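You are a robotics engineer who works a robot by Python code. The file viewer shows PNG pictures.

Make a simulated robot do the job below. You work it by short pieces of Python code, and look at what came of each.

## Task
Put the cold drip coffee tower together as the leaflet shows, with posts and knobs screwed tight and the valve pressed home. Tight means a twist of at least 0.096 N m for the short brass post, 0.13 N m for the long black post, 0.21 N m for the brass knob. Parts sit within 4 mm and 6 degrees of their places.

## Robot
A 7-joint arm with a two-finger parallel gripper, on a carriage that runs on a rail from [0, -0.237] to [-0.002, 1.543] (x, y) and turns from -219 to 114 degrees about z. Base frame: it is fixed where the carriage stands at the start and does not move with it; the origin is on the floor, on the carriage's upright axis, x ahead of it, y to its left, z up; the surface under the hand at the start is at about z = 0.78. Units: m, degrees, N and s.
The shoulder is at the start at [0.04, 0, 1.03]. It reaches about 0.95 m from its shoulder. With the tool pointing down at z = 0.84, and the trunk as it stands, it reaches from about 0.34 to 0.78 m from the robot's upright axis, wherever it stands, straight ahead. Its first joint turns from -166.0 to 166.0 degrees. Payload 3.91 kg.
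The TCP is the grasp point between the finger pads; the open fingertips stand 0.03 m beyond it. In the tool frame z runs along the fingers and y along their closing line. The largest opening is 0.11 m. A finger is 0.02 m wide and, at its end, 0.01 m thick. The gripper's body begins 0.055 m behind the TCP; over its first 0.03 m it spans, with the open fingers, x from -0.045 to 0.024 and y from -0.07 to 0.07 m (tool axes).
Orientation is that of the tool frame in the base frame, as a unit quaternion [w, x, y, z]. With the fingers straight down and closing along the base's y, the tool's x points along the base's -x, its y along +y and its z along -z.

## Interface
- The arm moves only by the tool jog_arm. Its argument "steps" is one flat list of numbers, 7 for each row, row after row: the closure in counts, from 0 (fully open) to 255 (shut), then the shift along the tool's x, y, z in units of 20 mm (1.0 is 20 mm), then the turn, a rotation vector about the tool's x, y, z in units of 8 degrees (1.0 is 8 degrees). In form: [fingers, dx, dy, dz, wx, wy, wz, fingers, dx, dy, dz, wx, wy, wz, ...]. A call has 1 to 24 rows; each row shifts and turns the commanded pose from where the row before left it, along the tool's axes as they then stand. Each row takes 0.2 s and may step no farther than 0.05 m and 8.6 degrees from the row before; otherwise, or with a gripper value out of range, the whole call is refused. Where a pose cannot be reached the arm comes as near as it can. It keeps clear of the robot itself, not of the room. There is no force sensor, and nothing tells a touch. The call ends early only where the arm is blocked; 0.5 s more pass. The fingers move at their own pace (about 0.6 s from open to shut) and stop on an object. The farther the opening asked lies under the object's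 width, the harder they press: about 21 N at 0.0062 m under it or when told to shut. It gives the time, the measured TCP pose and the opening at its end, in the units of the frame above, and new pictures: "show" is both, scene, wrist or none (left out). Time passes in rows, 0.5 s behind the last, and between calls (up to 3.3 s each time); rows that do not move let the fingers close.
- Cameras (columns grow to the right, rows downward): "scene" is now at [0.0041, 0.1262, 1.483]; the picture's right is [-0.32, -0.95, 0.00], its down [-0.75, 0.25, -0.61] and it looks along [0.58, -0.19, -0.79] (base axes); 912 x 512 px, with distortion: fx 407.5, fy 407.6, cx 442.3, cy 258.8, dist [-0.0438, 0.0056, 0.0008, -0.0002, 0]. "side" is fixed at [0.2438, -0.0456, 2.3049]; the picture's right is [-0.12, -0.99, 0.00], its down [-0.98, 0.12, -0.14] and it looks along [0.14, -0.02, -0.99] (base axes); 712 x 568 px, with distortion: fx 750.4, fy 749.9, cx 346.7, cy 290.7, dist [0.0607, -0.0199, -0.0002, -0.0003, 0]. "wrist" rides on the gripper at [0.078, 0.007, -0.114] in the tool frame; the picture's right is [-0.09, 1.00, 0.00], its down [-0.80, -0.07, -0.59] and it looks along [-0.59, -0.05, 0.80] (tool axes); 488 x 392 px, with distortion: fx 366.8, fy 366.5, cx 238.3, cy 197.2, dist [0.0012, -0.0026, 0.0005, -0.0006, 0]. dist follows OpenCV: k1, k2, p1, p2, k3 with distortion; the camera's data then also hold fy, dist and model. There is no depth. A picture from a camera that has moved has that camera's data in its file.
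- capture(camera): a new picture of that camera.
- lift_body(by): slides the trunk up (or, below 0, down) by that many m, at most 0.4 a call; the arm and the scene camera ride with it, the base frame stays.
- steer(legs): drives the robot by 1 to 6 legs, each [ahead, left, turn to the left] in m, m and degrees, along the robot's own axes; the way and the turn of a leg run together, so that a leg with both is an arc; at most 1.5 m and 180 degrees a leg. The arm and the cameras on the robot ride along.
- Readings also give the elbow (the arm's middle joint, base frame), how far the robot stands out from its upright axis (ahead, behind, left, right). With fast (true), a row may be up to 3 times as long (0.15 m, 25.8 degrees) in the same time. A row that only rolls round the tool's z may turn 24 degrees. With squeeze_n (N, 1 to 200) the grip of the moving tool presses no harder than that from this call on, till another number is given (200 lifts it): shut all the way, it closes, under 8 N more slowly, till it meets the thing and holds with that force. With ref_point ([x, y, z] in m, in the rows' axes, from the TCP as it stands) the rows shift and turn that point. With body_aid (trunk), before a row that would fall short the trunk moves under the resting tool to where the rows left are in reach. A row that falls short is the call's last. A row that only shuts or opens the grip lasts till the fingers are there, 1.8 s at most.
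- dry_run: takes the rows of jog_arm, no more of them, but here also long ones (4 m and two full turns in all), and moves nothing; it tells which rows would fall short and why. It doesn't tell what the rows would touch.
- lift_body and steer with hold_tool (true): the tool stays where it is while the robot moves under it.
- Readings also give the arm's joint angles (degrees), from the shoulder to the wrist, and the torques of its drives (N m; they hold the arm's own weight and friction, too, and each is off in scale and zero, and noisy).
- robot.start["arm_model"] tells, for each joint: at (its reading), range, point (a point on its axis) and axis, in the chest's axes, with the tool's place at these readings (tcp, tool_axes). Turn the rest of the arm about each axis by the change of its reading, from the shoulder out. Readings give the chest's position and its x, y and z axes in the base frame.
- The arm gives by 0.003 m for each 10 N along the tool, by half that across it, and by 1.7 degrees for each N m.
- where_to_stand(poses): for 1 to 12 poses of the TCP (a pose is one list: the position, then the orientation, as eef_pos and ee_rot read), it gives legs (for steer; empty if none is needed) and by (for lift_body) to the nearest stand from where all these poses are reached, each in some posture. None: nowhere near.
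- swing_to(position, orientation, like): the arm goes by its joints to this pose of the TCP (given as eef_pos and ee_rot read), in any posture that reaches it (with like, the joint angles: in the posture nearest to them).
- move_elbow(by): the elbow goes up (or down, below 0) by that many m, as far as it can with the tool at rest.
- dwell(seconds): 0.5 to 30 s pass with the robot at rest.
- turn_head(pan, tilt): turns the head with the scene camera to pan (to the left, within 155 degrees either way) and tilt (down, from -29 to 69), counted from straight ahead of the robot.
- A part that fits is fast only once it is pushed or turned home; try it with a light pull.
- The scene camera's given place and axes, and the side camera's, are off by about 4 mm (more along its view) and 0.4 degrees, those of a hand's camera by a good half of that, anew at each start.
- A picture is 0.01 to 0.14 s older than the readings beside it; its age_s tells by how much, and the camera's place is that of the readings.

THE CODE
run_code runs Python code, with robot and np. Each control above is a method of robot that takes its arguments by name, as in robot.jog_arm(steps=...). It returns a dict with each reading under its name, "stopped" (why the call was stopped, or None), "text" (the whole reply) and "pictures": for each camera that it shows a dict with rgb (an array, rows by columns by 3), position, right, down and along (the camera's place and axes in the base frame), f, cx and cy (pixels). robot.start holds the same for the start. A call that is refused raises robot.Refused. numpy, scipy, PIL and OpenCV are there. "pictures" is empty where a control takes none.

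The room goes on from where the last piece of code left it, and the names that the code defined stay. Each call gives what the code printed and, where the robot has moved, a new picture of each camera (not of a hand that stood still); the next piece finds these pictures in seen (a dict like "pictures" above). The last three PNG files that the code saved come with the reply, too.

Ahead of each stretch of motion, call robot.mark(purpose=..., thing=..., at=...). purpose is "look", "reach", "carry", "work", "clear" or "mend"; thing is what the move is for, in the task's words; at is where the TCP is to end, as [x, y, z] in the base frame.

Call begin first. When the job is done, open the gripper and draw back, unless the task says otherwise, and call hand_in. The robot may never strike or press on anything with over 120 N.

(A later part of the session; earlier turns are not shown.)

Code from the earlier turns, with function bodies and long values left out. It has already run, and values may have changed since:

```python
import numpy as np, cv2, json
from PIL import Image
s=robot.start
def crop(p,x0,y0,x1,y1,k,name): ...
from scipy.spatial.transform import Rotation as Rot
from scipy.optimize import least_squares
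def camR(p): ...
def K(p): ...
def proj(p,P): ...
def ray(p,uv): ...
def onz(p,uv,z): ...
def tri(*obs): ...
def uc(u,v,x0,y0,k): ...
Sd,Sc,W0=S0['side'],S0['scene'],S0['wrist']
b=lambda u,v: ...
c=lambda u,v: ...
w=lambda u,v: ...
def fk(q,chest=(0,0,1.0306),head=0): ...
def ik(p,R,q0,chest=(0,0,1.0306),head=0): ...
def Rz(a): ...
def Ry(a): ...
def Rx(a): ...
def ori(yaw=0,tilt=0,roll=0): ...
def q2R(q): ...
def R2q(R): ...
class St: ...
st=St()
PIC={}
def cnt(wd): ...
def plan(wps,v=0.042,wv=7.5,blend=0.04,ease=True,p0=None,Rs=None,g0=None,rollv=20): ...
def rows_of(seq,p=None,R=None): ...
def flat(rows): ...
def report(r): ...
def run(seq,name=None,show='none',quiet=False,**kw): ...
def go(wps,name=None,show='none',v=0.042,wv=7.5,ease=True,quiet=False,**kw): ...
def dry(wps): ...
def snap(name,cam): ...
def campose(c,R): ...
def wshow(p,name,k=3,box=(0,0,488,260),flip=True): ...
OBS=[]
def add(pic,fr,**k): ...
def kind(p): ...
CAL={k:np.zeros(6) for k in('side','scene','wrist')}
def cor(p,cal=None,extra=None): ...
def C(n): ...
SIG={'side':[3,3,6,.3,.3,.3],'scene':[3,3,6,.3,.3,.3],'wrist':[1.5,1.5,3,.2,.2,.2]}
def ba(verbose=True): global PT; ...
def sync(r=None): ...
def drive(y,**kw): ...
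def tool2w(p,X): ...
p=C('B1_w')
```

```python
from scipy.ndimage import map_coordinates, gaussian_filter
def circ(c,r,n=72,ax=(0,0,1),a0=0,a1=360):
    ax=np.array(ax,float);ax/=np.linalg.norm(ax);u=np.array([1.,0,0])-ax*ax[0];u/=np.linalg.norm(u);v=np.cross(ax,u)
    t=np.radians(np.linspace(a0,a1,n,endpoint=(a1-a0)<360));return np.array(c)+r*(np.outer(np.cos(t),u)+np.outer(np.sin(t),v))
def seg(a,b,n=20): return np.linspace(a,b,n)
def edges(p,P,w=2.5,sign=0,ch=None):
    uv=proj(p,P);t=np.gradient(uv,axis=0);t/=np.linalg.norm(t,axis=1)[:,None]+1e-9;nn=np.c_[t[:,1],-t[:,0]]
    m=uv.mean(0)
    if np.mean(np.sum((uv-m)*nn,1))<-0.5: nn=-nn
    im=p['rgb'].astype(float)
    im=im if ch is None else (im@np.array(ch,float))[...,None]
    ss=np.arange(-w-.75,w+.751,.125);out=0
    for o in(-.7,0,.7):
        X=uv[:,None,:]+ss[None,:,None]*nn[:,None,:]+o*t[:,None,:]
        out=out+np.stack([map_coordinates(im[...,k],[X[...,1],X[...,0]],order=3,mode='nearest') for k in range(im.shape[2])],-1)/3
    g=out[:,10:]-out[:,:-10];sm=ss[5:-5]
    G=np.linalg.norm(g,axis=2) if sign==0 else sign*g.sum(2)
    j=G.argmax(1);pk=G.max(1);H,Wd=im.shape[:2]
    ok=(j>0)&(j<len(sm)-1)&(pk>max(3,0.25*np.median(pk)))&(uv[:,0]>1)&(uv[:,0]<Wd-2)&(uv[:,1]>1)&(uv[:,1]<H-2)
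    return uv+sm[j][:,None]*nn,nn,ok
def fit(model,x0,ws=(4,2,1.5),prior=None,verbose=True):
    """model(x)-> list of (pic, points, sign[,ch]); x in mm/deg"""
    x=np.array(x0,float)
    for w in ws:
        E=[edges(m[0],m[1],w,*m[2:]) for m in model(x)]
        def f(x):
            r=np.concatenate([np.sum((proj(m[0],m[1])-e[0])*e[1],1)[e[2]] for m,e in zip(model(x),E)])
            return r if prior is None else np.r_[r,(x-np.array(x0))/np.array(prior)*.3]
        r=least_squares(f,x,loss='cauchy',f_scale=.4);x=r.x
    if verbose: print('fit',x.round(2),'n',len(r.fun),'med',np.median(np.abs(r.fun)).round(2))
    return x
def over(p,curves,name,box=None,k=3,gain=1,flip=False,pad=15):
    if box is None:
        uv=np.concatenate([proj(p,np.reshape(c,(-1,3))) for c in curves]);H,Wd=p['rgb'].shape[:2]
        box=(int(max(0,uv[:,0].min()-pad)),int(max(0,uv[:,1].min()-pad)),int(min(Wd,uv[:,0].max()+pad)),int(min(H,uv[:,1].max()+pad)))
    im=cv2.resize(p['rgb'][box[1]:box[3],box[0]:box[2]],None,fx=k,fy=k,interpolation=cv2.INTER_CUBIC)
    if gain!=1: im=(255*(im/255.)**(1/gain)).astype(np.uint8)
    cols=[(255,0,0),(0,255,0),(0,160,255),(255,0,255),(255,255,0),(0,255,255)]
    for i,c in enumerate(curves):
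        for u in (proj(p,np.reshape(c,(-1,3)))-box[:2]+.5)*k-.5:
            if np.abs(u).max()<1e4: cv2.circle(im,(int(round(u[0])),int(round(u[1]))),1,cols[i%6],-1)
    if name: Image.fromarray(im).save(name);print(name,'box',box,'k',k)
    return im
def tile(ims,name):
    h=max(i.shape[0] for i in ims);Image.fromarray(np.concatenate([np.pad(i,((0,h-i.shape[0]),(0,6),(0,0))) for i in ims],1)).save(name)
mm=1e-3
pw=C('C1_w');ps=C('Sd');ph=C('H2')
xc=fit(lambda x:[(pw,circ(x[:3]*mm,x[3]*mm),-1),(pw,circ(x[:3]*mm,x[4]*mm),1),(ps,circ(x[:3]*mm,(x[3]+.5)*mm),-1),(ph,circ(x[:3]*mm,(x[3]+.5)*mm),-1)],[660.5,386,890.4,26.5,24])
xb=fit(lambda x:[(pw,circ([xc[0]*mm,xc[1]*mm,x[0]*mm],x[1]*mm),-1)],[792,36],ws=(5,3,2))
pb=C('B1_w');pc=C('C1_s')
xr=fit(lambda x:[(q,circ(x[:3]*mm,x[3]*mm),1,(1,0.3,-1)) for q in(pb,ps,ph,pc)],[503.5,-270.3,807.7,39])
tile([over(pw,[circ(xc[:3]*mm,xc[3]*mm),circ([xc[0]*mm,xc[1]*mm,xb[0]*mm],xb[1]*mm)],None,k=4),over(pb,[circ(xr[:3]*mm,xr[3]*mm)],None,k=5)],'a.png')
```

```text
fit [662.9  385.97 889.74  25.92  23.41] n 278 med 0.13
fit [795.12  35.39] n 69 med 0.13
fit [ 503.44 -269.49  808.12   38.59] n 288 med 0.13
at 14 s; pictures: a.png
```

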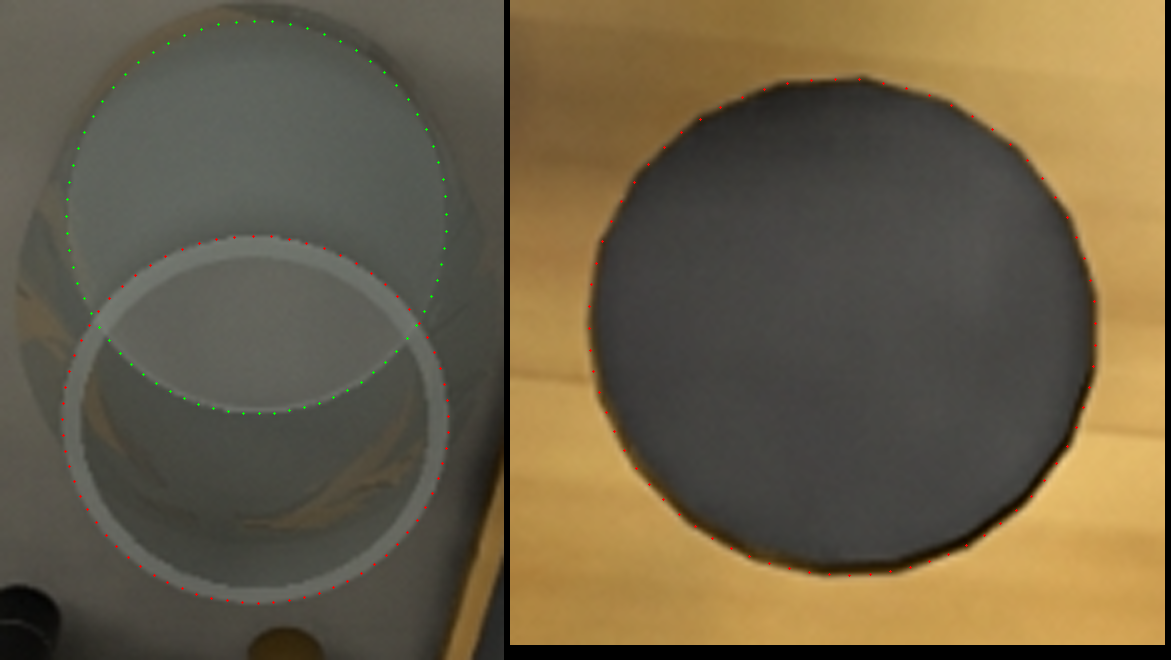

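```python
def grip(g,n=1,name=None,**kw): return run([(st.p,st.R,g)]*n,name=name,**kw)
sync()
pg=np.array([0.6627,0.386,0.904])
go([(pg,ori(15),cnt(0.072))],v=0.025)
grip(255,name='C2')
p=C('C2_w')
xh=fit(lambda x:[(p,circ([x[0]*mm,x[1]*mm,0.7951],x[2]*mm),-1)],[662.9,386,35.4],ws=(4,3,2))
over(p,[circ(xc[:3]*mm,xc[3]*mm),circ([xh[0]*mm,xh[1]*mm,0.7951],xh[2]*mm)],'a.png',k=4)
```

```text
t 15.3 pos [0.6623, 0.3862, 0.9166] err mm [-0.4  0.2 12.6] rot err [-1.11 -1.19 -0.41] w 0.0717 stop None
   q [-27.8, 52.5, -13.1, 62.6, 9.8, 65.4, 1.0] tau [-0.01, -8.03, 0.9, -0.11, 0.97, -0.33, -0.15] chest [-0.001, 0.1494, 1.0304]
t 16.1 pos [0.6632, 0.3868, 0.9187] err mm [ 0.5  0.8 14.7] rot err [-0.08 -1.17  0.06] w 0.0001 stop None
   q [-27.2, 52.2, -12.4, 62.9, 10.4, 65.0, 0.2] tau [0.41, -8.06, 0.58, 0.31, 0.25, -0.55, -0.11] chest [-0.0012, 0.1496, 1.0303]
fit [663.79 385.9   36.28] n 33 med 0.7
a.png box (161, 0, 312, 204) k 4
at 16 s; pictures: scene, wrist, side, a.png
```

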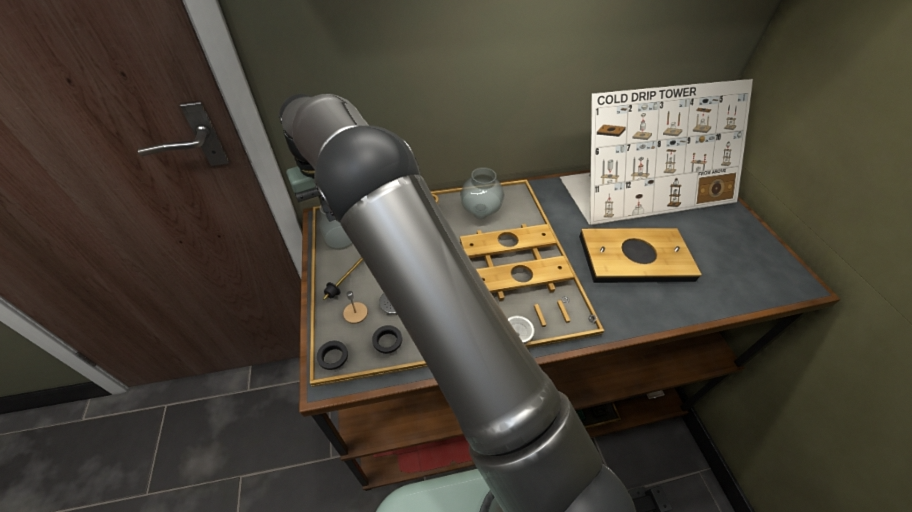

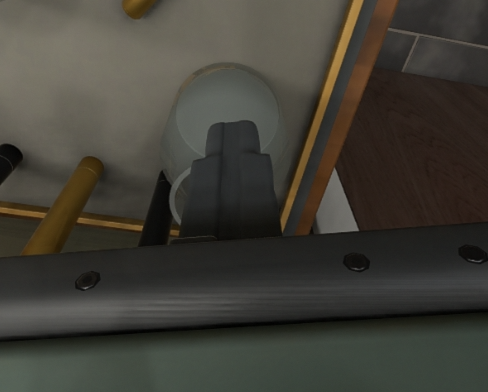

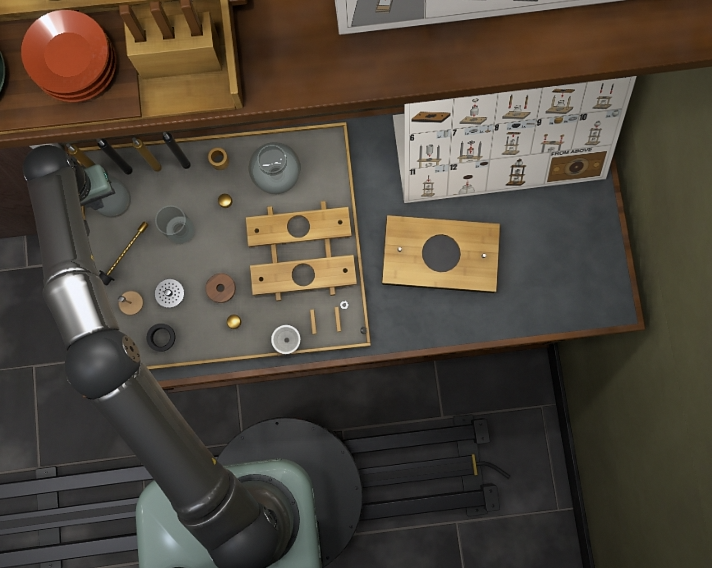

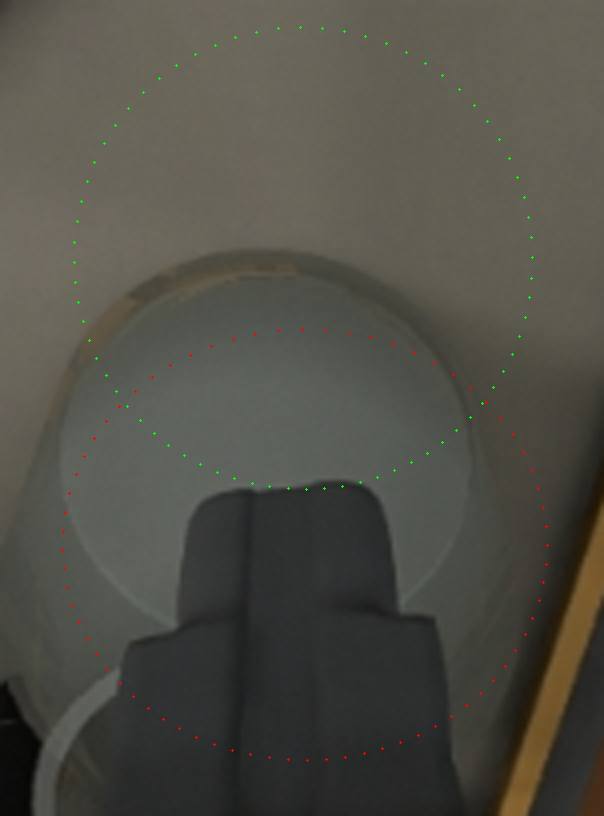

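```python
a=PIC['S1']['rgb'];b_=seen['side']['rgb']
def cr(im,box,k,gain=1):
    im=im['rgb'] if isinstance(im,dict) else im
    o=cv2.resize(im[box[1]:box[3],box[0]:box[2]],None,fx=k,fy=k,interpolation=cv2.INTER_CUBIC)
    return (255*(o/255.)**(1/gain)).astype(np.uint8)
bx=(55,125,215,325)
tile([cr(a,bx,4),cr(b_,bx,4)],'a.png')
bx=(265,130,405,330)
tile([cr(PIC['C1_s'],bx,4,1.3),cr(PIC['C2_s'],bx,4,1.3)],'b.png')
Image.fromarray(cr(PIC['C2_w'],(0,0,488,260),3,1.5)).save('c.png')
print(st.log[-2]['text'])
```

```text
t: 15.3
eef_pos: [0.6623, 0.3862, 0.9166]
ee_rot: [0.009, -0.127, 0.992, -0.011]
width: 0.0717
joint angles: [-27.8, 52.5, -13.1, 62.6, 9.8, 65.4, 1.0]
joint torques: [-0.01, -8.03, 0.9, -0.11, 0.97, -0.33, -0.15]
elbow: [0.3323, 0.2953, 1.2316]
joints allow a turn about the tool's z of: [190.0, -200.0]
trunk travel left (down, up): [-0.475, 0.115]
robot x, y, heading: [0.0016, 0.1507, -0.1]
stands out: [0.71, 0.209, 1.603, 0.597]
chest position: [-0.001, 0.1494, 1.0304]
chest axes: [[1.0, -0.0001, 0.0015], [0.0001, 1.0, 0.0007], [-0.0015, -0.0007, 1.0]]
head pan, tilt: [-12.0, 49.9]
at 16 s; pictures: a.png, b.png, c.png
```

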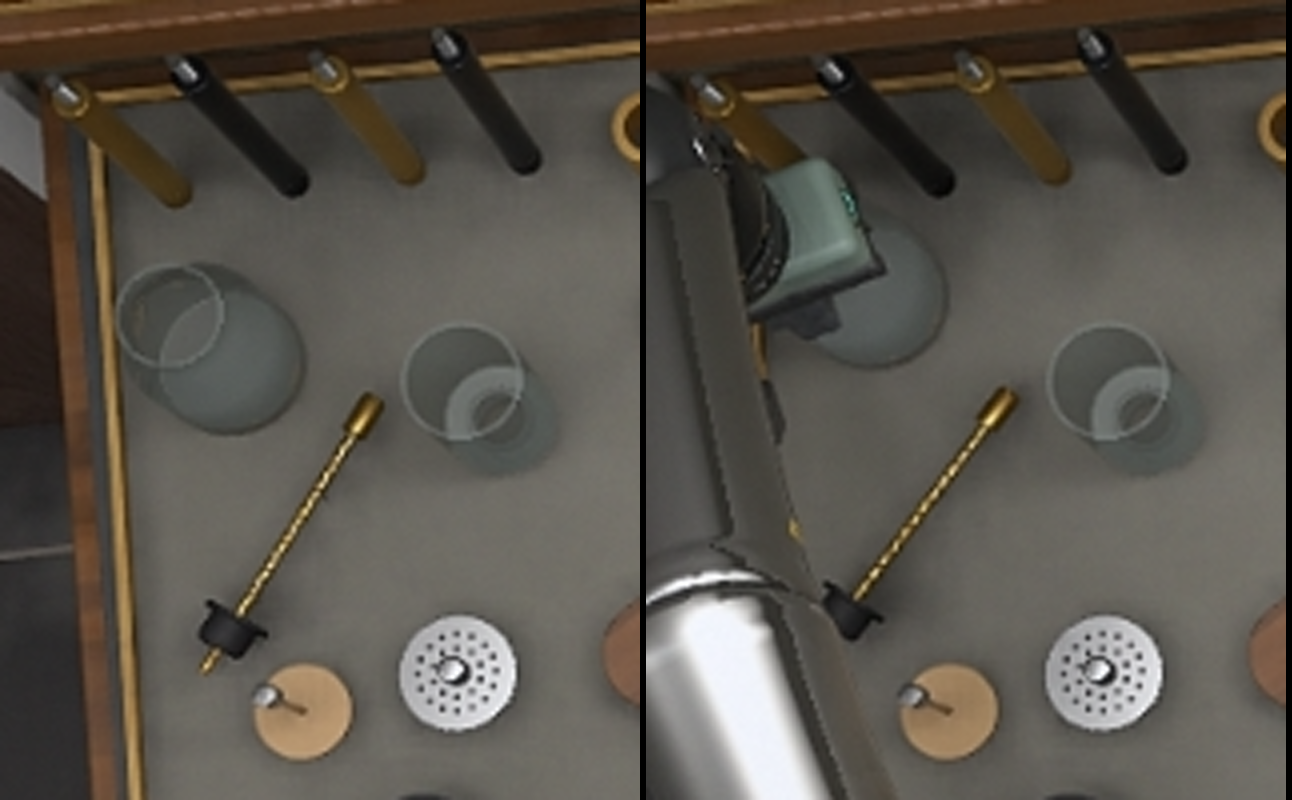

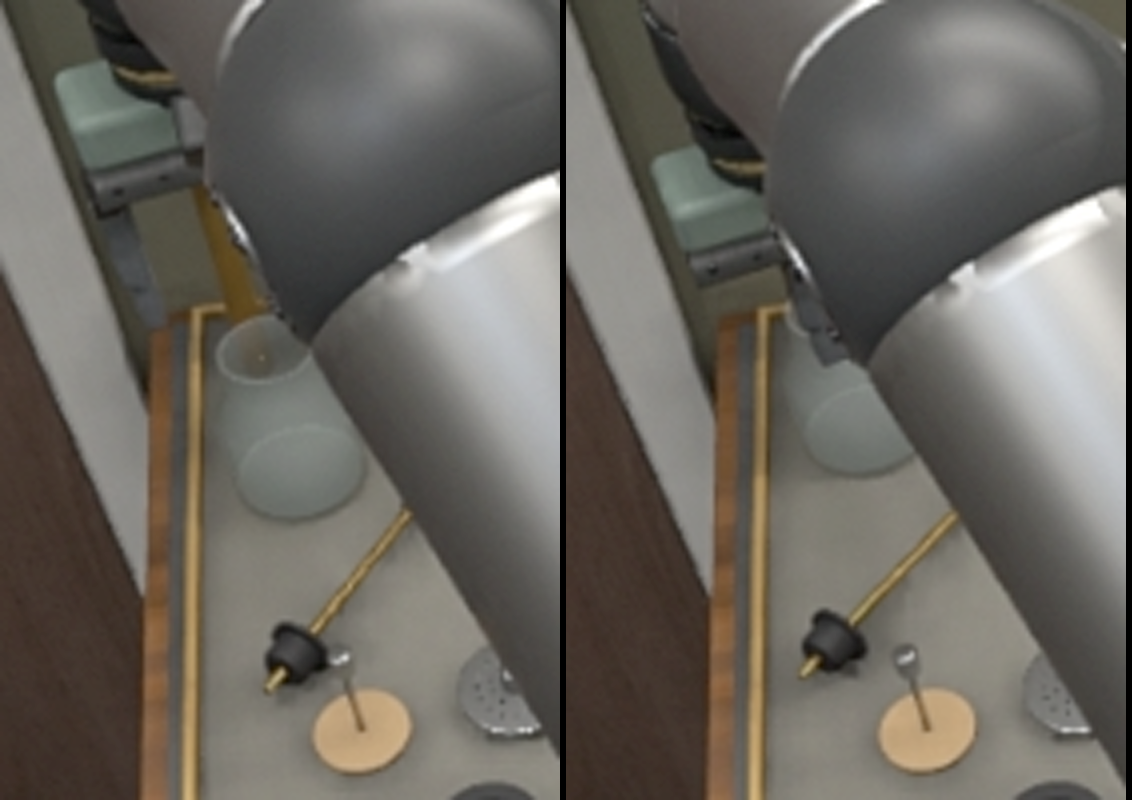

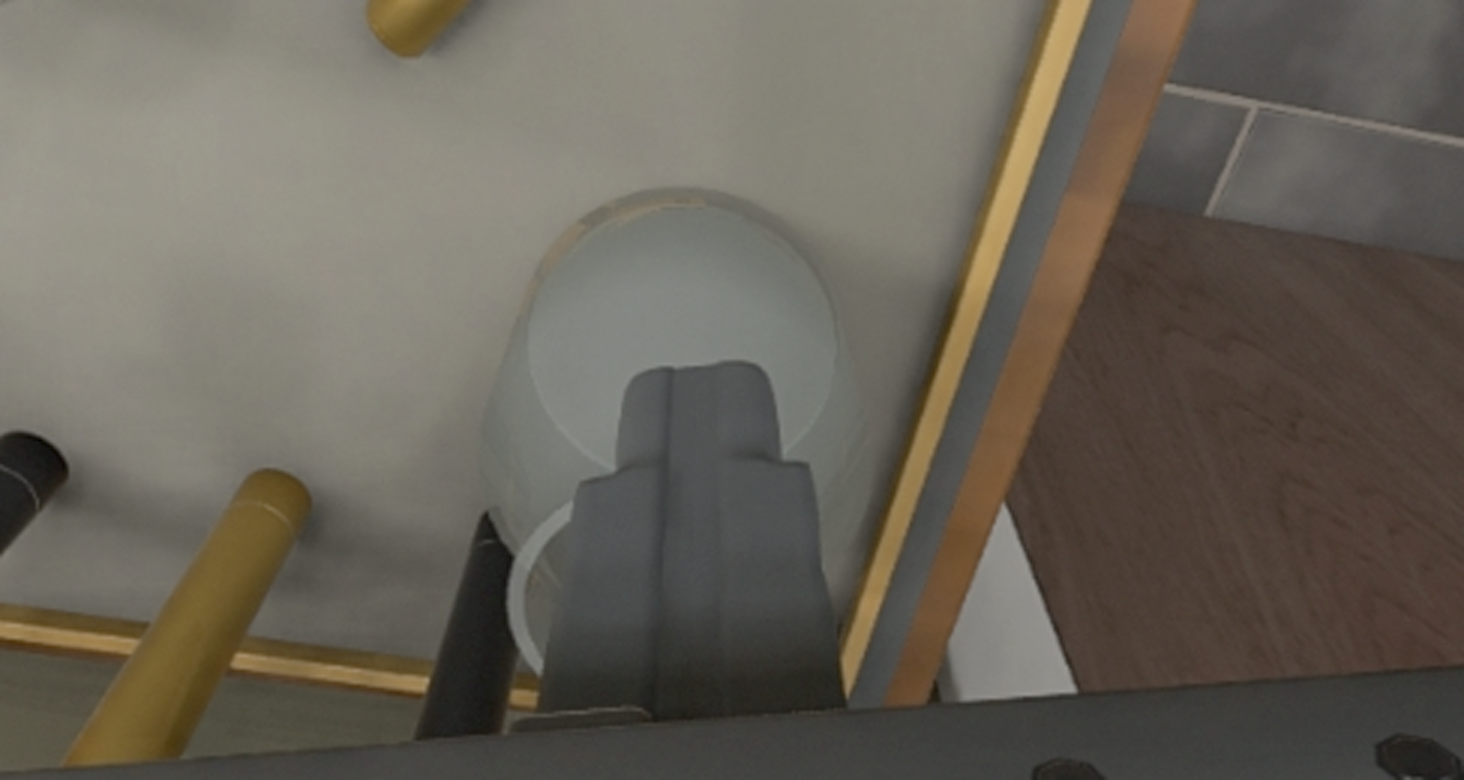

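```python
p=C('C2_w');g0=onz(p,uc(682,345,0,0,3),0.7951);print(g0)
xh=fit(lambda x:[(p,circ([x[0]*mm,x[1]*mm,0.7951],x[2]*mm),-1)],[g0[0]*1e3,g0[1]*1e3,35.4],ws=(4,3,2))
robot.mark(purpose='mend',thing='carafe',at=[xh[0]*mm,xh[1]*mm,0.904])
go([((0.6627,0.386,0.936),None,255),((xh[0]*mm-0.008,xh[1]*mm-0.002,0.945),None,cnt(0.08))],v=0.015,name='C3')
p=C('C3_w')
xc=fit(lambda x:[(p,circ([x[0]*mm,x[1]*mm,.8897],x[2]*mm),-1),(p,circ([x[0]*mm,x[1]*mm,.8897],(x[2]-2.5)*mm),1)],[xh[0],xh[1],25.9])
xh=fit(lambda x:[(p,circ([x[0]*mm,x[1]*mm,0.7951],x[2]*mm),-1)],xh,ws=(4,3,2))
over(p,[circ([xc[0]*mm,xc[1]*mm,.8897],xc[2]*mm),circ([xh[0]*mm,xh[1]*mm,0.7951],xh[2]*mm)],'a.png',k=3,gain=1.3)
```

```text
[0.6953 0.3845 0.7951]
fit [698.47 384.99  35.43] n 58 med 0.12
t 17.8 pos [0.6916, 0.383, 0.944] err mm [ 1.1  0.  -1. ] rot err [-0.31 -0.27 -0.07] w 0.0801 stop None
   q [-24.8, 56.0, -12.1, 50.6, 10.2, 74.0, 0.3] tau [0.28, -24.0, -1.14, -9.26, 0.11, 0.08, -0.06] chest [-0.0002, 0.1505, 1.0302]
fit [698.01 385.26  26.04] n 144 med 0.12
fit [697.74 385.3   35.48] n 71 med 0.13
a.png box (171, 1, 304, 189) k 3
at 18 s; pictures: scene, wrist, side, a.png
```

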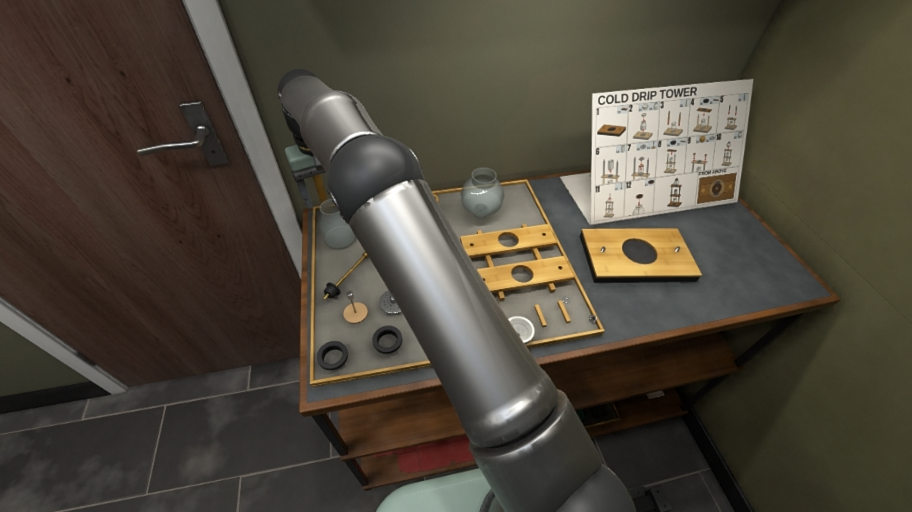

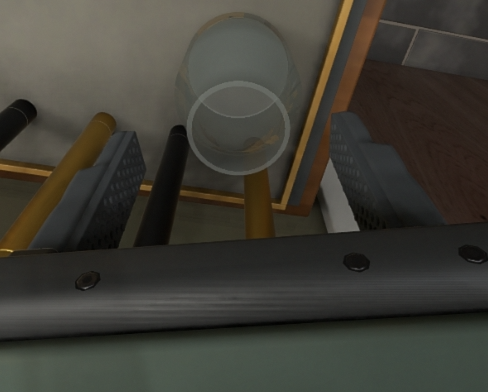

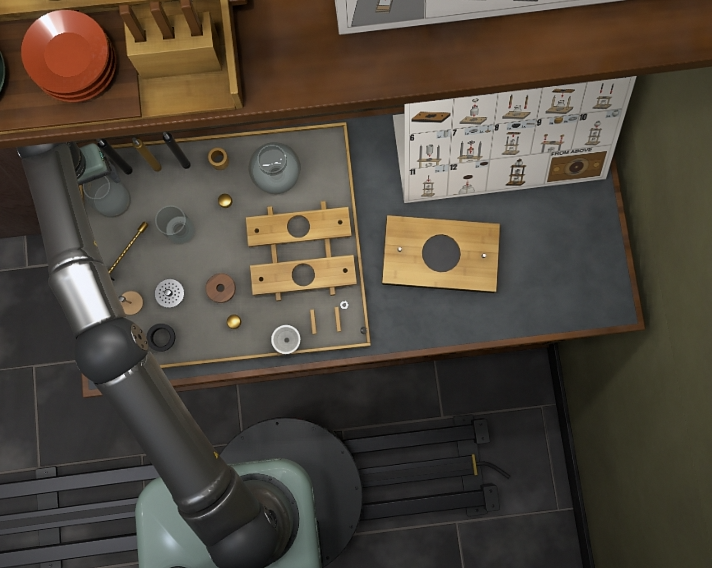

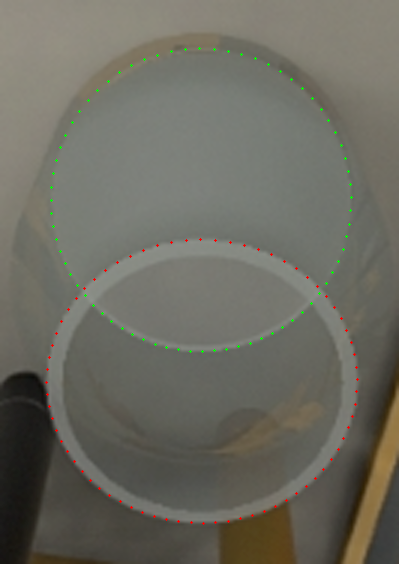

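```python
def errmm(r=None):
    r=r or st.last; return (np.array(r['eef_pos'])-st.p)*1e3
def guard(lim=2.5):
    e=errmm()
    if np.abs(e).max()>lim: raise RuntimeError(f'pose off by {e}')
sync()
Rg=ori(0,12);pg=np.array([0.6978,0.3853,0.8817])-0.022*Rg[:,2]
go([(pg+[0,0,0.02],Rg,cnt(0.078)),(pg,Rg)],v=0.02,name='C4',show='wrist');guard()
p=C('C4_w')
xh=fit(lambda x:[(p,circ([x[0]*mm,x[1]*mm,0.7951],x[2]*mm),-1)],xh,ws=(3,2))
assert abs(xh[0]-697.8)<2 and abs(xh[1]-385.3)<2 and abs(xh[2]-35.4)<.5
grip(255,name='C5')
```

```text
t 19.3 pos [0.6921, 0.3846, 0.9044] err mm [-1.1 -0.7  1.2] rot err [0.11 0.18 0.01] w 0.0781 stop None
   q [-31.1, 52.2, -18.8, 67.0, 13.6, 51.7, 13.3] tau [-0.16, -23.14, -2.0, -8.58, 0.02, -0.23, -0.06] chest [-0.0002, 0.1504, 1.0298]
fit [695.86 386.31  35.17] n 57 med 0.1
t 20.2 pos [0.692, 0.3849, 0.9045] err mm [-1.2 -0.4  1.3] rot err [0.   0.18 0.  ] w 0.0512 stop None
   q [-31.1, 52.2, -18.8, 67.1, 13.5, 51.7, 13.3] tau [0.91, -23.23, -1.76, -7.97, 0.12, -0.14, -0.08] chest [-0.0002, 0.1505, 1.0298]
at 20 s; pictures: scene, wrist, side
```

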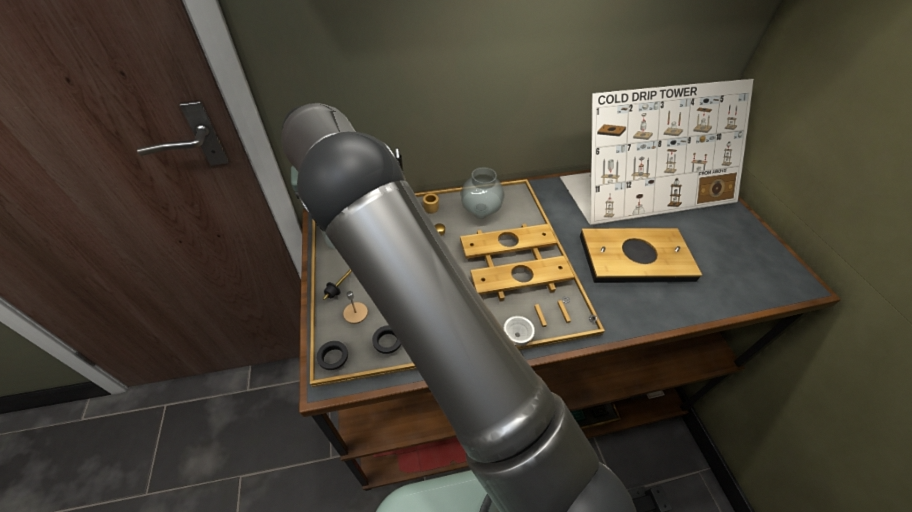

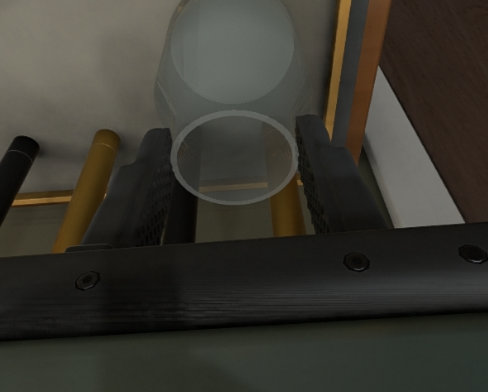

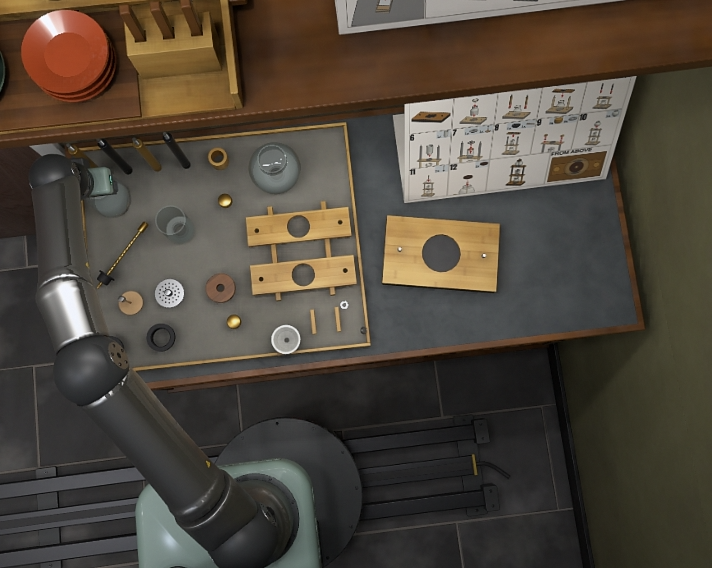

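```python
def sil(p,a,b,r,n=20,r2=None):
    a=np.array(a,float);b=np.array(b,float);ax=(b-a)/np.linalg.norm(b-a);o=p['position']-a;o=o-ax*(o@ax);d=np.linalg.norm(o);u=o/d;v=np.cross(ax,u)
    r2=r if r2 is None else r2
    off=lambda r,s_:r*(u*r/d+s_*v*np.sqrt(1-(r/d)**2))
    return [seg(a+off(r,s_),b+off(r2,s_),n) for s_ in(1,-1)]
for n in ['C1_w','C2_w','C3_w','C4_w','C5_w']: print(n,PIC[n]['age_s'],PIC[n]['Rt'].T@(PIC[n]['position']-PIC[n]['tcp']),PIC[n]['Rt'].T@PIC[n]['along'])
ims=[]
for n in ['C1_w','C3_w','C4_w']:
    p=C(n);cs=[]
    for k,rr in(('p1',.008),('p2',.008),('p3',.008),('p4',.008)):
        P=PT[k];cs.append(np.concatenate(sil(p,[P[0],P[1],.79],[P[0],P[1],.87],rr,10)+[circ([P[0],P[1],.79],rr,24)]))
    ims.append(over(p,cs,None,box=(0,90,330,250),k=4,gain=1.5))
Image.fromarray(np.concatenate(ims,0)).save('a.png')
```

```text
C1_w 0.107 [ 0.0768  0.0071 -0.1138] [-0.5913 -0.0522  0.8048]
C2_w 0.096 [ 0.0762  0.006  -0.113 ] [-0.5923 -0.053   0.804 ]
C3_w 0.106 [ 0.0772  0.0071 -0.1153] [-0.5906 -0.0496  0.8053]
C4_w 0.099 [ 0.0771  0.0084 -0.1132] [-0.5909 -0.0536  0.8049]
C5_w 0.112 [ 0.0772  0.0083 -0.113 ] [-0.5917 -0.0527  0.8045]
at 20 s; pictures: a.png
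```

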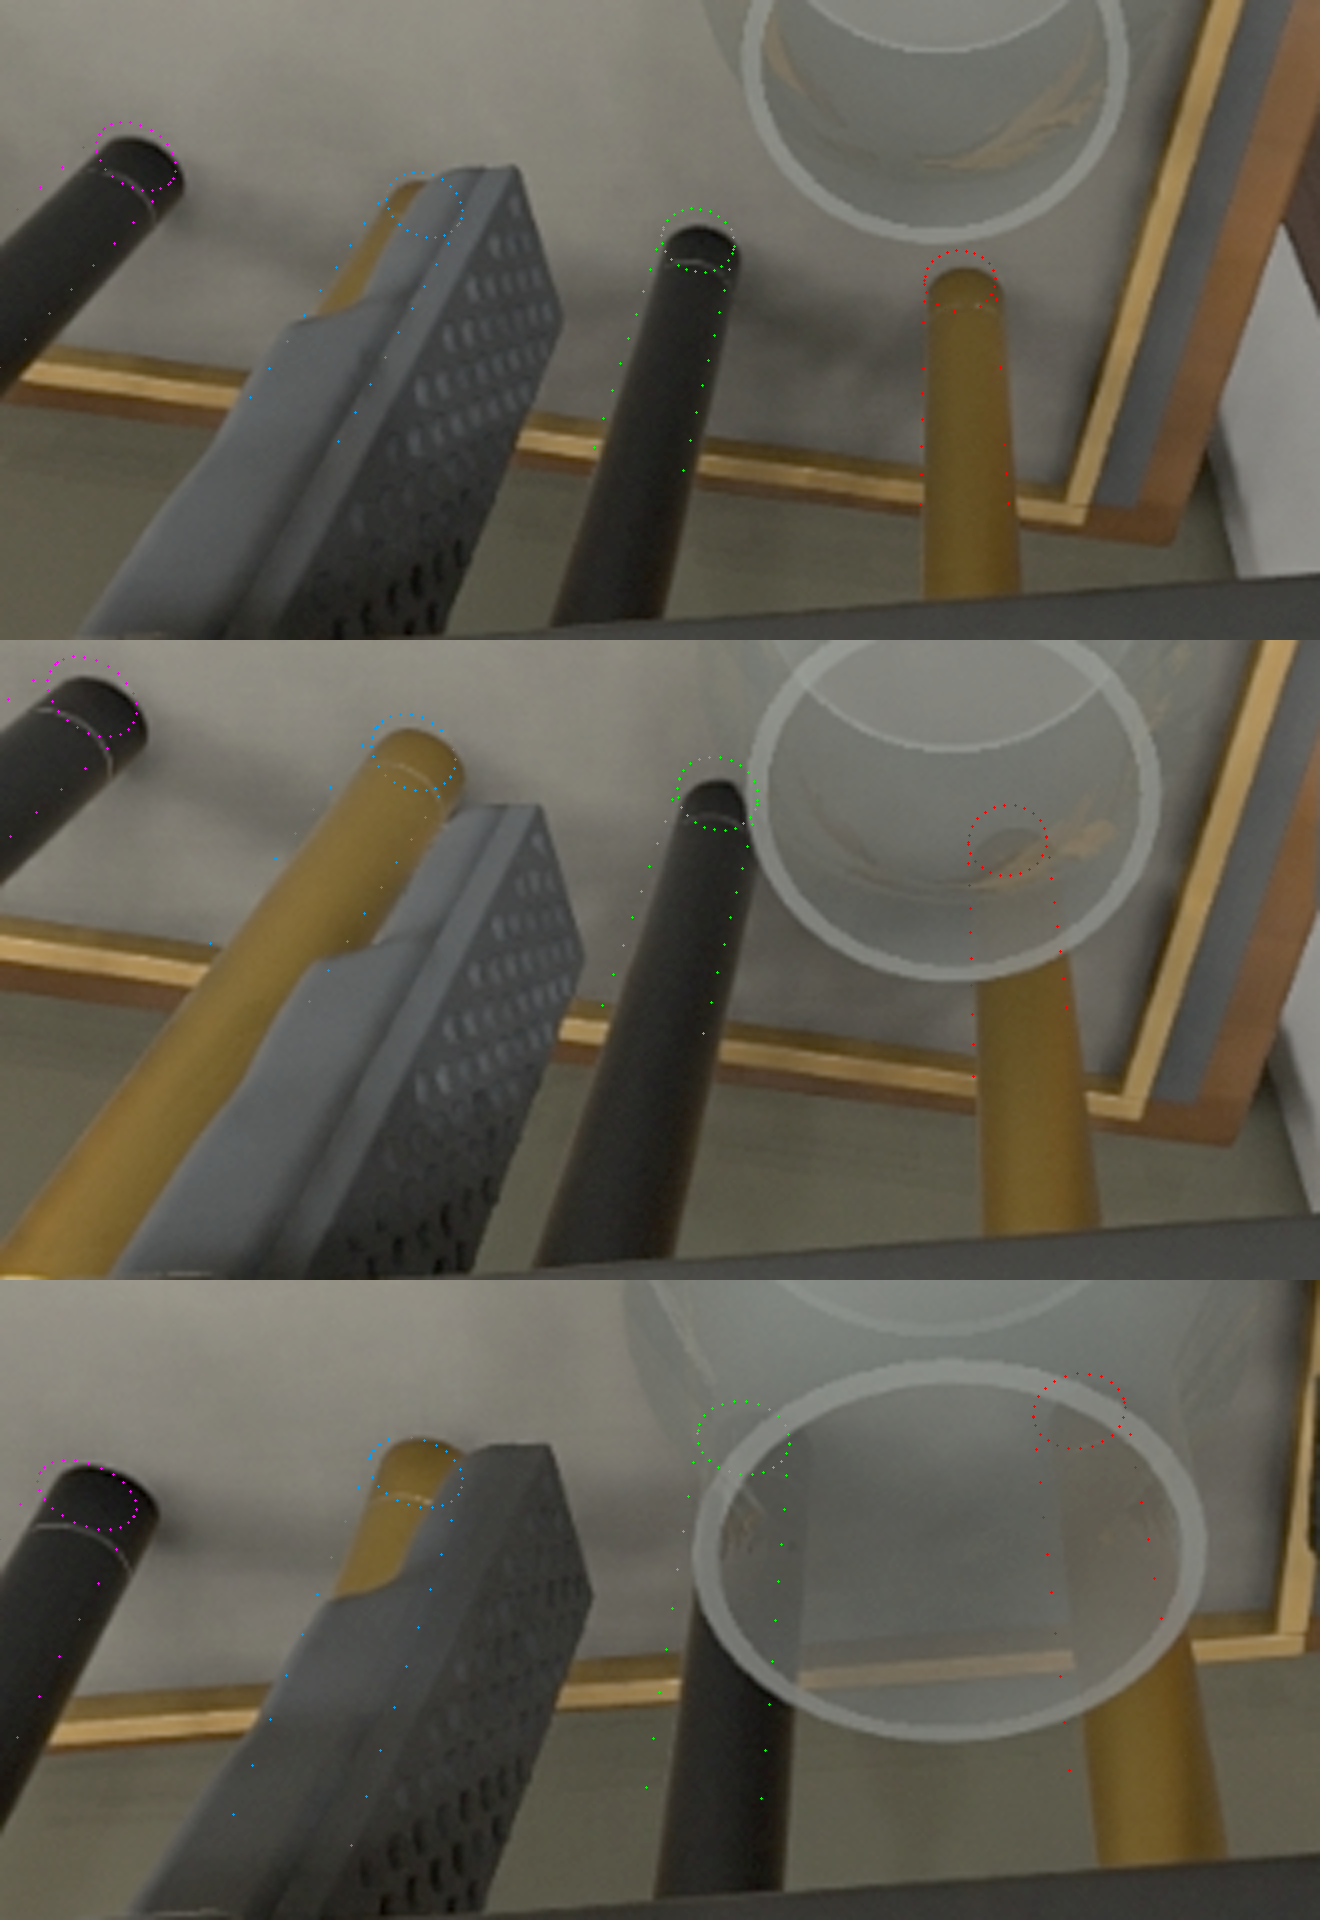

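```python
for L in st.log:
    ca=np.array(L['chest axes']).T
    a,B,_=fk(np.array(L['joint angles']),(0,0,0));a=ca@a+L['chest position'];B=ca@B
    print(L['t'],np.round((np.array(L['eef_pos'])-a)*1e3,1),np.degrees(Rot.from_matrix(q2R(L['ee_rot'])@B.T).as_rotvec()).round(2),L['chest position'],L['ee_rot'])
W=[n for n in PIC if kind(PIC[n])=='wrist']
for n in W:
    p=PIC[n];print(n,(p['Rt'].T@(p['position']-p['tcp'])*1e3).round(1),np.degrees(Rot.from_matrix(p['Rt'].T@camR(p).T@(PIC['W0']['Rt'].T@camR(PIC['W0']).T).T).as_rotvec()).round(2))
```

```text
4.5 [ 0.2  0.3 -0.1] [-0.1  -0.14 -0.16] [-0.0001, -0.0005, 1.0306] [0.422, 0.0, 0.907, 0.0]
7.5 [-0.3  1.9 -1.3] [0.07 0.08 0.08] [0.0001, -0.0007, 1.0306] [0.189, 0.027, 0.982, -0.005]
8.8 [ 0.1  0.  -0.1] [ 0.04 -0.06  0.01] [-0.0001, -0.0007, 1.0307] [0.002, 0.0, 1.0, 0.002]
13.8 [-1.2  0.2  0.3] [ 0.08 -0.08  0.04] [0.0009, 0.1501, 1.0303] [0.0, -0.131, 0.991, 0.001]
15.3 [-1.2  0.8  0.1] [ 0.03 -0.09 -0.13] [-0.001, 0.1494, 1.0304] [0.009, -0.127, 0.992, -0.011]
16.1 [-0.2  0.1  1.3] [-0.08 -0.09 -0.01] [-0.0012, 0.1496, 1.0303] [0.01, -0.131, 0.991, -0.002]
17.8 [ 0.3 -0.3 -1.2] [-0.19  0.03  0.05] [-0.0002, 0.1505, 1.0302] [0.002, -0.13, 0.992, -0.003]
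19.3 [-0.7 -1.3 -0.2] [ 0.04  0.07 -0.02] [-0.0002, 0.1504, 1.0298] [0.103, 0.0, 0.995, 0.001]
20.2 [-0.4 -0.5  0.6] [ 0.05 -0.01 -0.05] [-0.0002, 0.1505, 1.0298] [0.103, 0.0, 0.995, 0.0]
L1_w [  77.5    6.9 -113.7] [-0.23  0.12  0.  ]
L2_w [  76.2    5.7 -115.1] [ 0.12 -0.1  -0.05]
B1_w [  76.9    8.1 -112.6] [ 0.03 -0.11 -0.04]
W0 [  77.     7.2 -114.6] [0. 0. 0.]
C1_w [  76.8    7.1 -113.8] [-0.02  0.01 -0.07]
C2_w [  76.2    6.  -113. ] [-0.14 -0.08  0.16]
C3_w [  77.2    7.1 -115.3] [-0.24  0.06 -0.03]
C4_w [  77.1    8.4 -113.2] [0.   0.03 0.03]
C5_w [  77.2    8.3 -113. ] [-0.03 -0.02 -0.01]
at 20 s; pictures: none, as the robot has not moved
```

```python
W=[n for n in PIC if kind(PIC[n])=='wrist']
MT=np.mean([PIC[n]['Rt'].T@(PIC[n]['position']-PIC[n]['tcp']) for n in W],0)
MR=Rot.from_matrix([PIC[n]['Rt'].T@camR(PIC[n]).T for n in W]).mean().as_matrix()
FKO=np.array([-0.0003,0.0001,-0.0001])
def fused(r):
    ca=np.array(r['chest axes']).T
    a,B,_=fk(np.array(r['joint angles']),(0,0,0));Ps=[np.array(r['eef_pos']),ca@a+r['chest position']+FKO];Rs=[q2R(r['ee_rot']),ca@B];w=[1,1]
    p=r.get('pictures',{}).get('wrist')
    if p is not None:
        pos=p.get('pos0',p['position']);Rc=p.get('R0',camR(p)).T@MR.T;Rs.append(Rc);w.append(1.5);Ps.append(pos-Rot.from_matrix(Rs).mean(w).as_matrix()@MT)
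    return np.average(Ps,0,w),Rot.from_matrix(Rs).mean(w).as_matrix()
def setpose(p,P,R):
    if 'pos0' not in p: p['pos0']=p['position'].copy();p['R0']=camR(p)
    p['tcp']=P.copy();p['Rt']=R.copy();p['position']=P+R@MT;p['right'],p['down'],p['along']=(R@MR).T
st.n=1
def sync(r=None):
    st.p,st.R=fused(r or st.last);st.n=1
def report(r):
    P,Rm=fused(r);e=np.degrees(Rot.from_matrix(Rm@st.R.T).as_rotvec())
    print('t',r['t'],'pos',(P*1e3).round(1),'err',np.round((P-st.p)*1000,1),'rot',np.round(e,2),'w',r['width'],'q',r['joint angles'],'tau',r['joint torques'])
def errmm(r=None): return (fused(r or st.last)[0]-st.p)*1e3
def run(seq,name=None,show='wrist',quiet=False,free=False,**kw):
    for i in range(0,len(seq),24):
        part=seq[i:i+24];last=i+24>=len(seq)
        a=dict(steps=flat(rows_of(part)),**kw)
        if last and name: a['show']=show
        r=robot.jog_arm(**a);st.last=r;st.p,st.R,st.g=part[-1]
        st.log.append(dict({k:v for k,v in r.items() if k!='pictures'},cmd=(st.p.copy(),st.R.copy())))
        if r['stopped']:
            print('STOPPED',r['text']);sync(r);raise RuntimeError('stopped')
    if not quiet: report(r)
    P,Rm=fused(r)
    if name:
        for k,p in r['pictures'].items():
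            if k=='wrist': setpose(p,P,Rm);p['cmd']=(st.p.copy(),st.R.copy())
            PIC[name+'_'+k[0]]=p
    return r
def go(wps,name=None,show='both',v=0.042,wv=7.5,ease=True,quiet=False,**kw): return run(plan(wps,v=v,wv=wv,ease=ease),name,show,quiet,**kw)
def grip(g,n=1,name=None,**kw): return run([(st.p,st.R,g)]*n,name=name,**kw)
for n,L in zip(['L1_w','L2_w','B1_w','C1_w',None,'C2_w','C3_w','C4_w','C5_w'],st.log):
    if n: setpose(PIC[n],*fused(dict(L,pictures={'wrist':PIC[n]})))
p=C('C5_w')
xc=fit(lambda x:[(p,circ(x[:3]*mm,26*mm),-1),(p,circ(x[:3]*mm,23.5*mm),1),(p,circ([x[3]*mm,x[4]*mm,x[2]*mm-.0946],35.4*mm),-1)],[697,385.3,889.7,697,385.3],ws=(5,3,2))
off=xc[:3]*mm-p['tcp'];print(off)
robot.mark(purpose='carry',thing='carafe',at=[0.498,-0.2695,0.9185])
tg=np.array([0.5034-off[0],-0.2695-off[1],0.934])
r=go([((0.683,0.385,0.96),None,None,0.03),((0.63,0.37,1.04),),((0.545,0.17,1.04),),((0.505,-0.22,0.985),),(tg+[0,0,0.015],),(tg,None,None,0.02)],name='C6')
```

```text
fit [696.69 384.82 888.72 696.35 385.19] n 198 med 0.12
[ 0.0047 -0.0007 -0.0152]
t 25.3 pos [ 497.1 -268.4  933.4] err [-1.6  0.4 -0.6] rot [0.05 0.17 0.07] w 0.0512 q [29.9, 41.2, -23.5, 84.3, 30.6, 52.6, -64.9] tau [-0.3, -21.61, -2.4, -8.49, 0.43, -0.34, -0.11]
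at 25 s; pictures: scene, wrist, side
```

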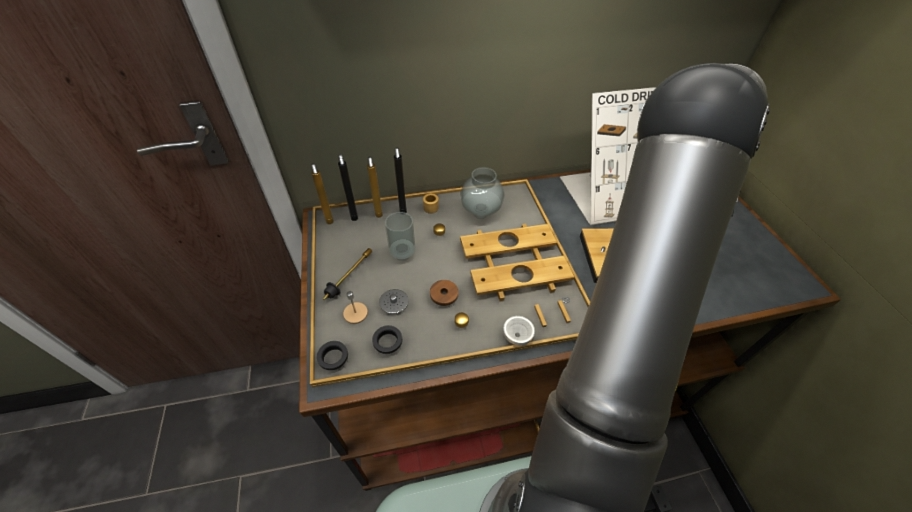

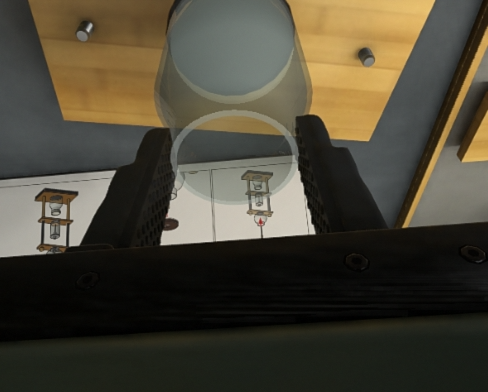

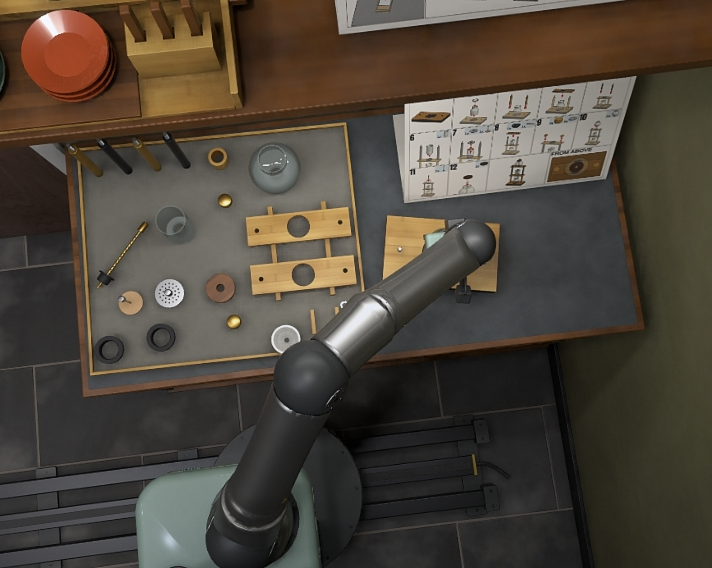

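```python
WOOD=(1,0.3,-1)
def bpt(x,u,v,h=0):
    a=np.radians(x[3]);return np.array([x[0]+u*np.cos(a)-v*np.sin(a),x[1]+u*np.sin(a)+v*np.cos(a),x[2]+h])*mm
def board_edges(x,L=230.3,Wd=143.5):
    h,l=Wd/2,L/2
    return dict(far=seg(bpt(x,h,-l+4),bpt(x,h,l-4),40),near=seg(bpt(x,-h,-l+4),bpt(x,-h,l-4),40),left=seg(bpt(x,-h+4,l),bpt(x,h-4,l),25),right=seg(bpt(x,-h+4,-l),bpt(x,h-4,-l),25))
pb=C('B1_w');p6=C('C6_w')
def bm(x,pics):
    out=[]
    for q in pics:
        out+=[(q,e,0,WOOD) for e in board_edges(x,x[4],x[5]).values()]
        if q is not p6: out.append((q,circ(x[:3]*mm,x[6]*mm),1,WOOD))
    return out
xB=fit(lambda x:bm(x,[pb,C('Sd'),C('H2'),C('C1_s')]),[503.4,-269.5,808,-11.1,230.3,143.5,38.6])
xB1=fit(lambda x:bm(np.r_[x,xB[4:]],[pb]),xB[:4])
xB6=fit(lambda x:bm(np.r_[x,xB[4:]],[p6]),xB[:4])
xB6b=fit(lambda x:bm(np.r_[x[:2],xB[2],x[2],xB[4:]],[p6]),xB[[0,1,3]])
xS=fit(lambda x:[(q,circ(bpt(xB_,x[0],s_*x[1],x[2]),x[3]*mm,24),-1,(0,0,1)) for q,xB_ in((pb,xB1),(p6,xB6)) for s_ in(1,-1)],[0,85,11,3.5],ws=(4,2,1.5))
c0=(p6['tcp']+off)*1e3
xc=fit(lambda x:[(p6,circ(x[:3]*mm,26*mm),-1),(p6,circ(x[:3]*mm,23.5*mm),1),(p6,circ([x[3]*mm,x[4]*mm,x[2]*mm-.0946],35.4*mm),-1)],np.r_[c0,c0[:2]],ws=(3,2))
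over(p6,list(board_edges(xB6,*xB[4:6]).values())+[circ(xB6[:3]*mm,38.6*mm),circ([xc[3]*mm,xc[4]*mm,xc[2]*mm-.0946],35.4*mm),circ(xc[:3]*mm,26*mm)]+[circ(bpt(xB6,xS[0],s_*xS[1],xS[2]),xS[3]*mm,16) for s_ in(1,-1)],'a.png',box=(30,0,440,215),k=4,gain=1.2)
```

```text
fit [ 503.53 -269.84  807.38  -11.19  229.76  139.98   38.72] n 762 med 0.13
fit [ 503.44 -269.82  807.22  -11.26] n 156 med 0.12
fit [ 502.45 -269.3   806.65  -11.28] n 68 med 0.02
fit [ 501.84 -269.49  -11.26] n 68 med 0.13
fit [ 0.46 85.27 11.12  2.88] n 96 med 0.13
fit [ 501.86 -269.13  918.16  501.42 -268.64] n 170 med 0.13
a.png box (30, 0, 440, 215) k 4
at 25 s; pictures: a.png
```

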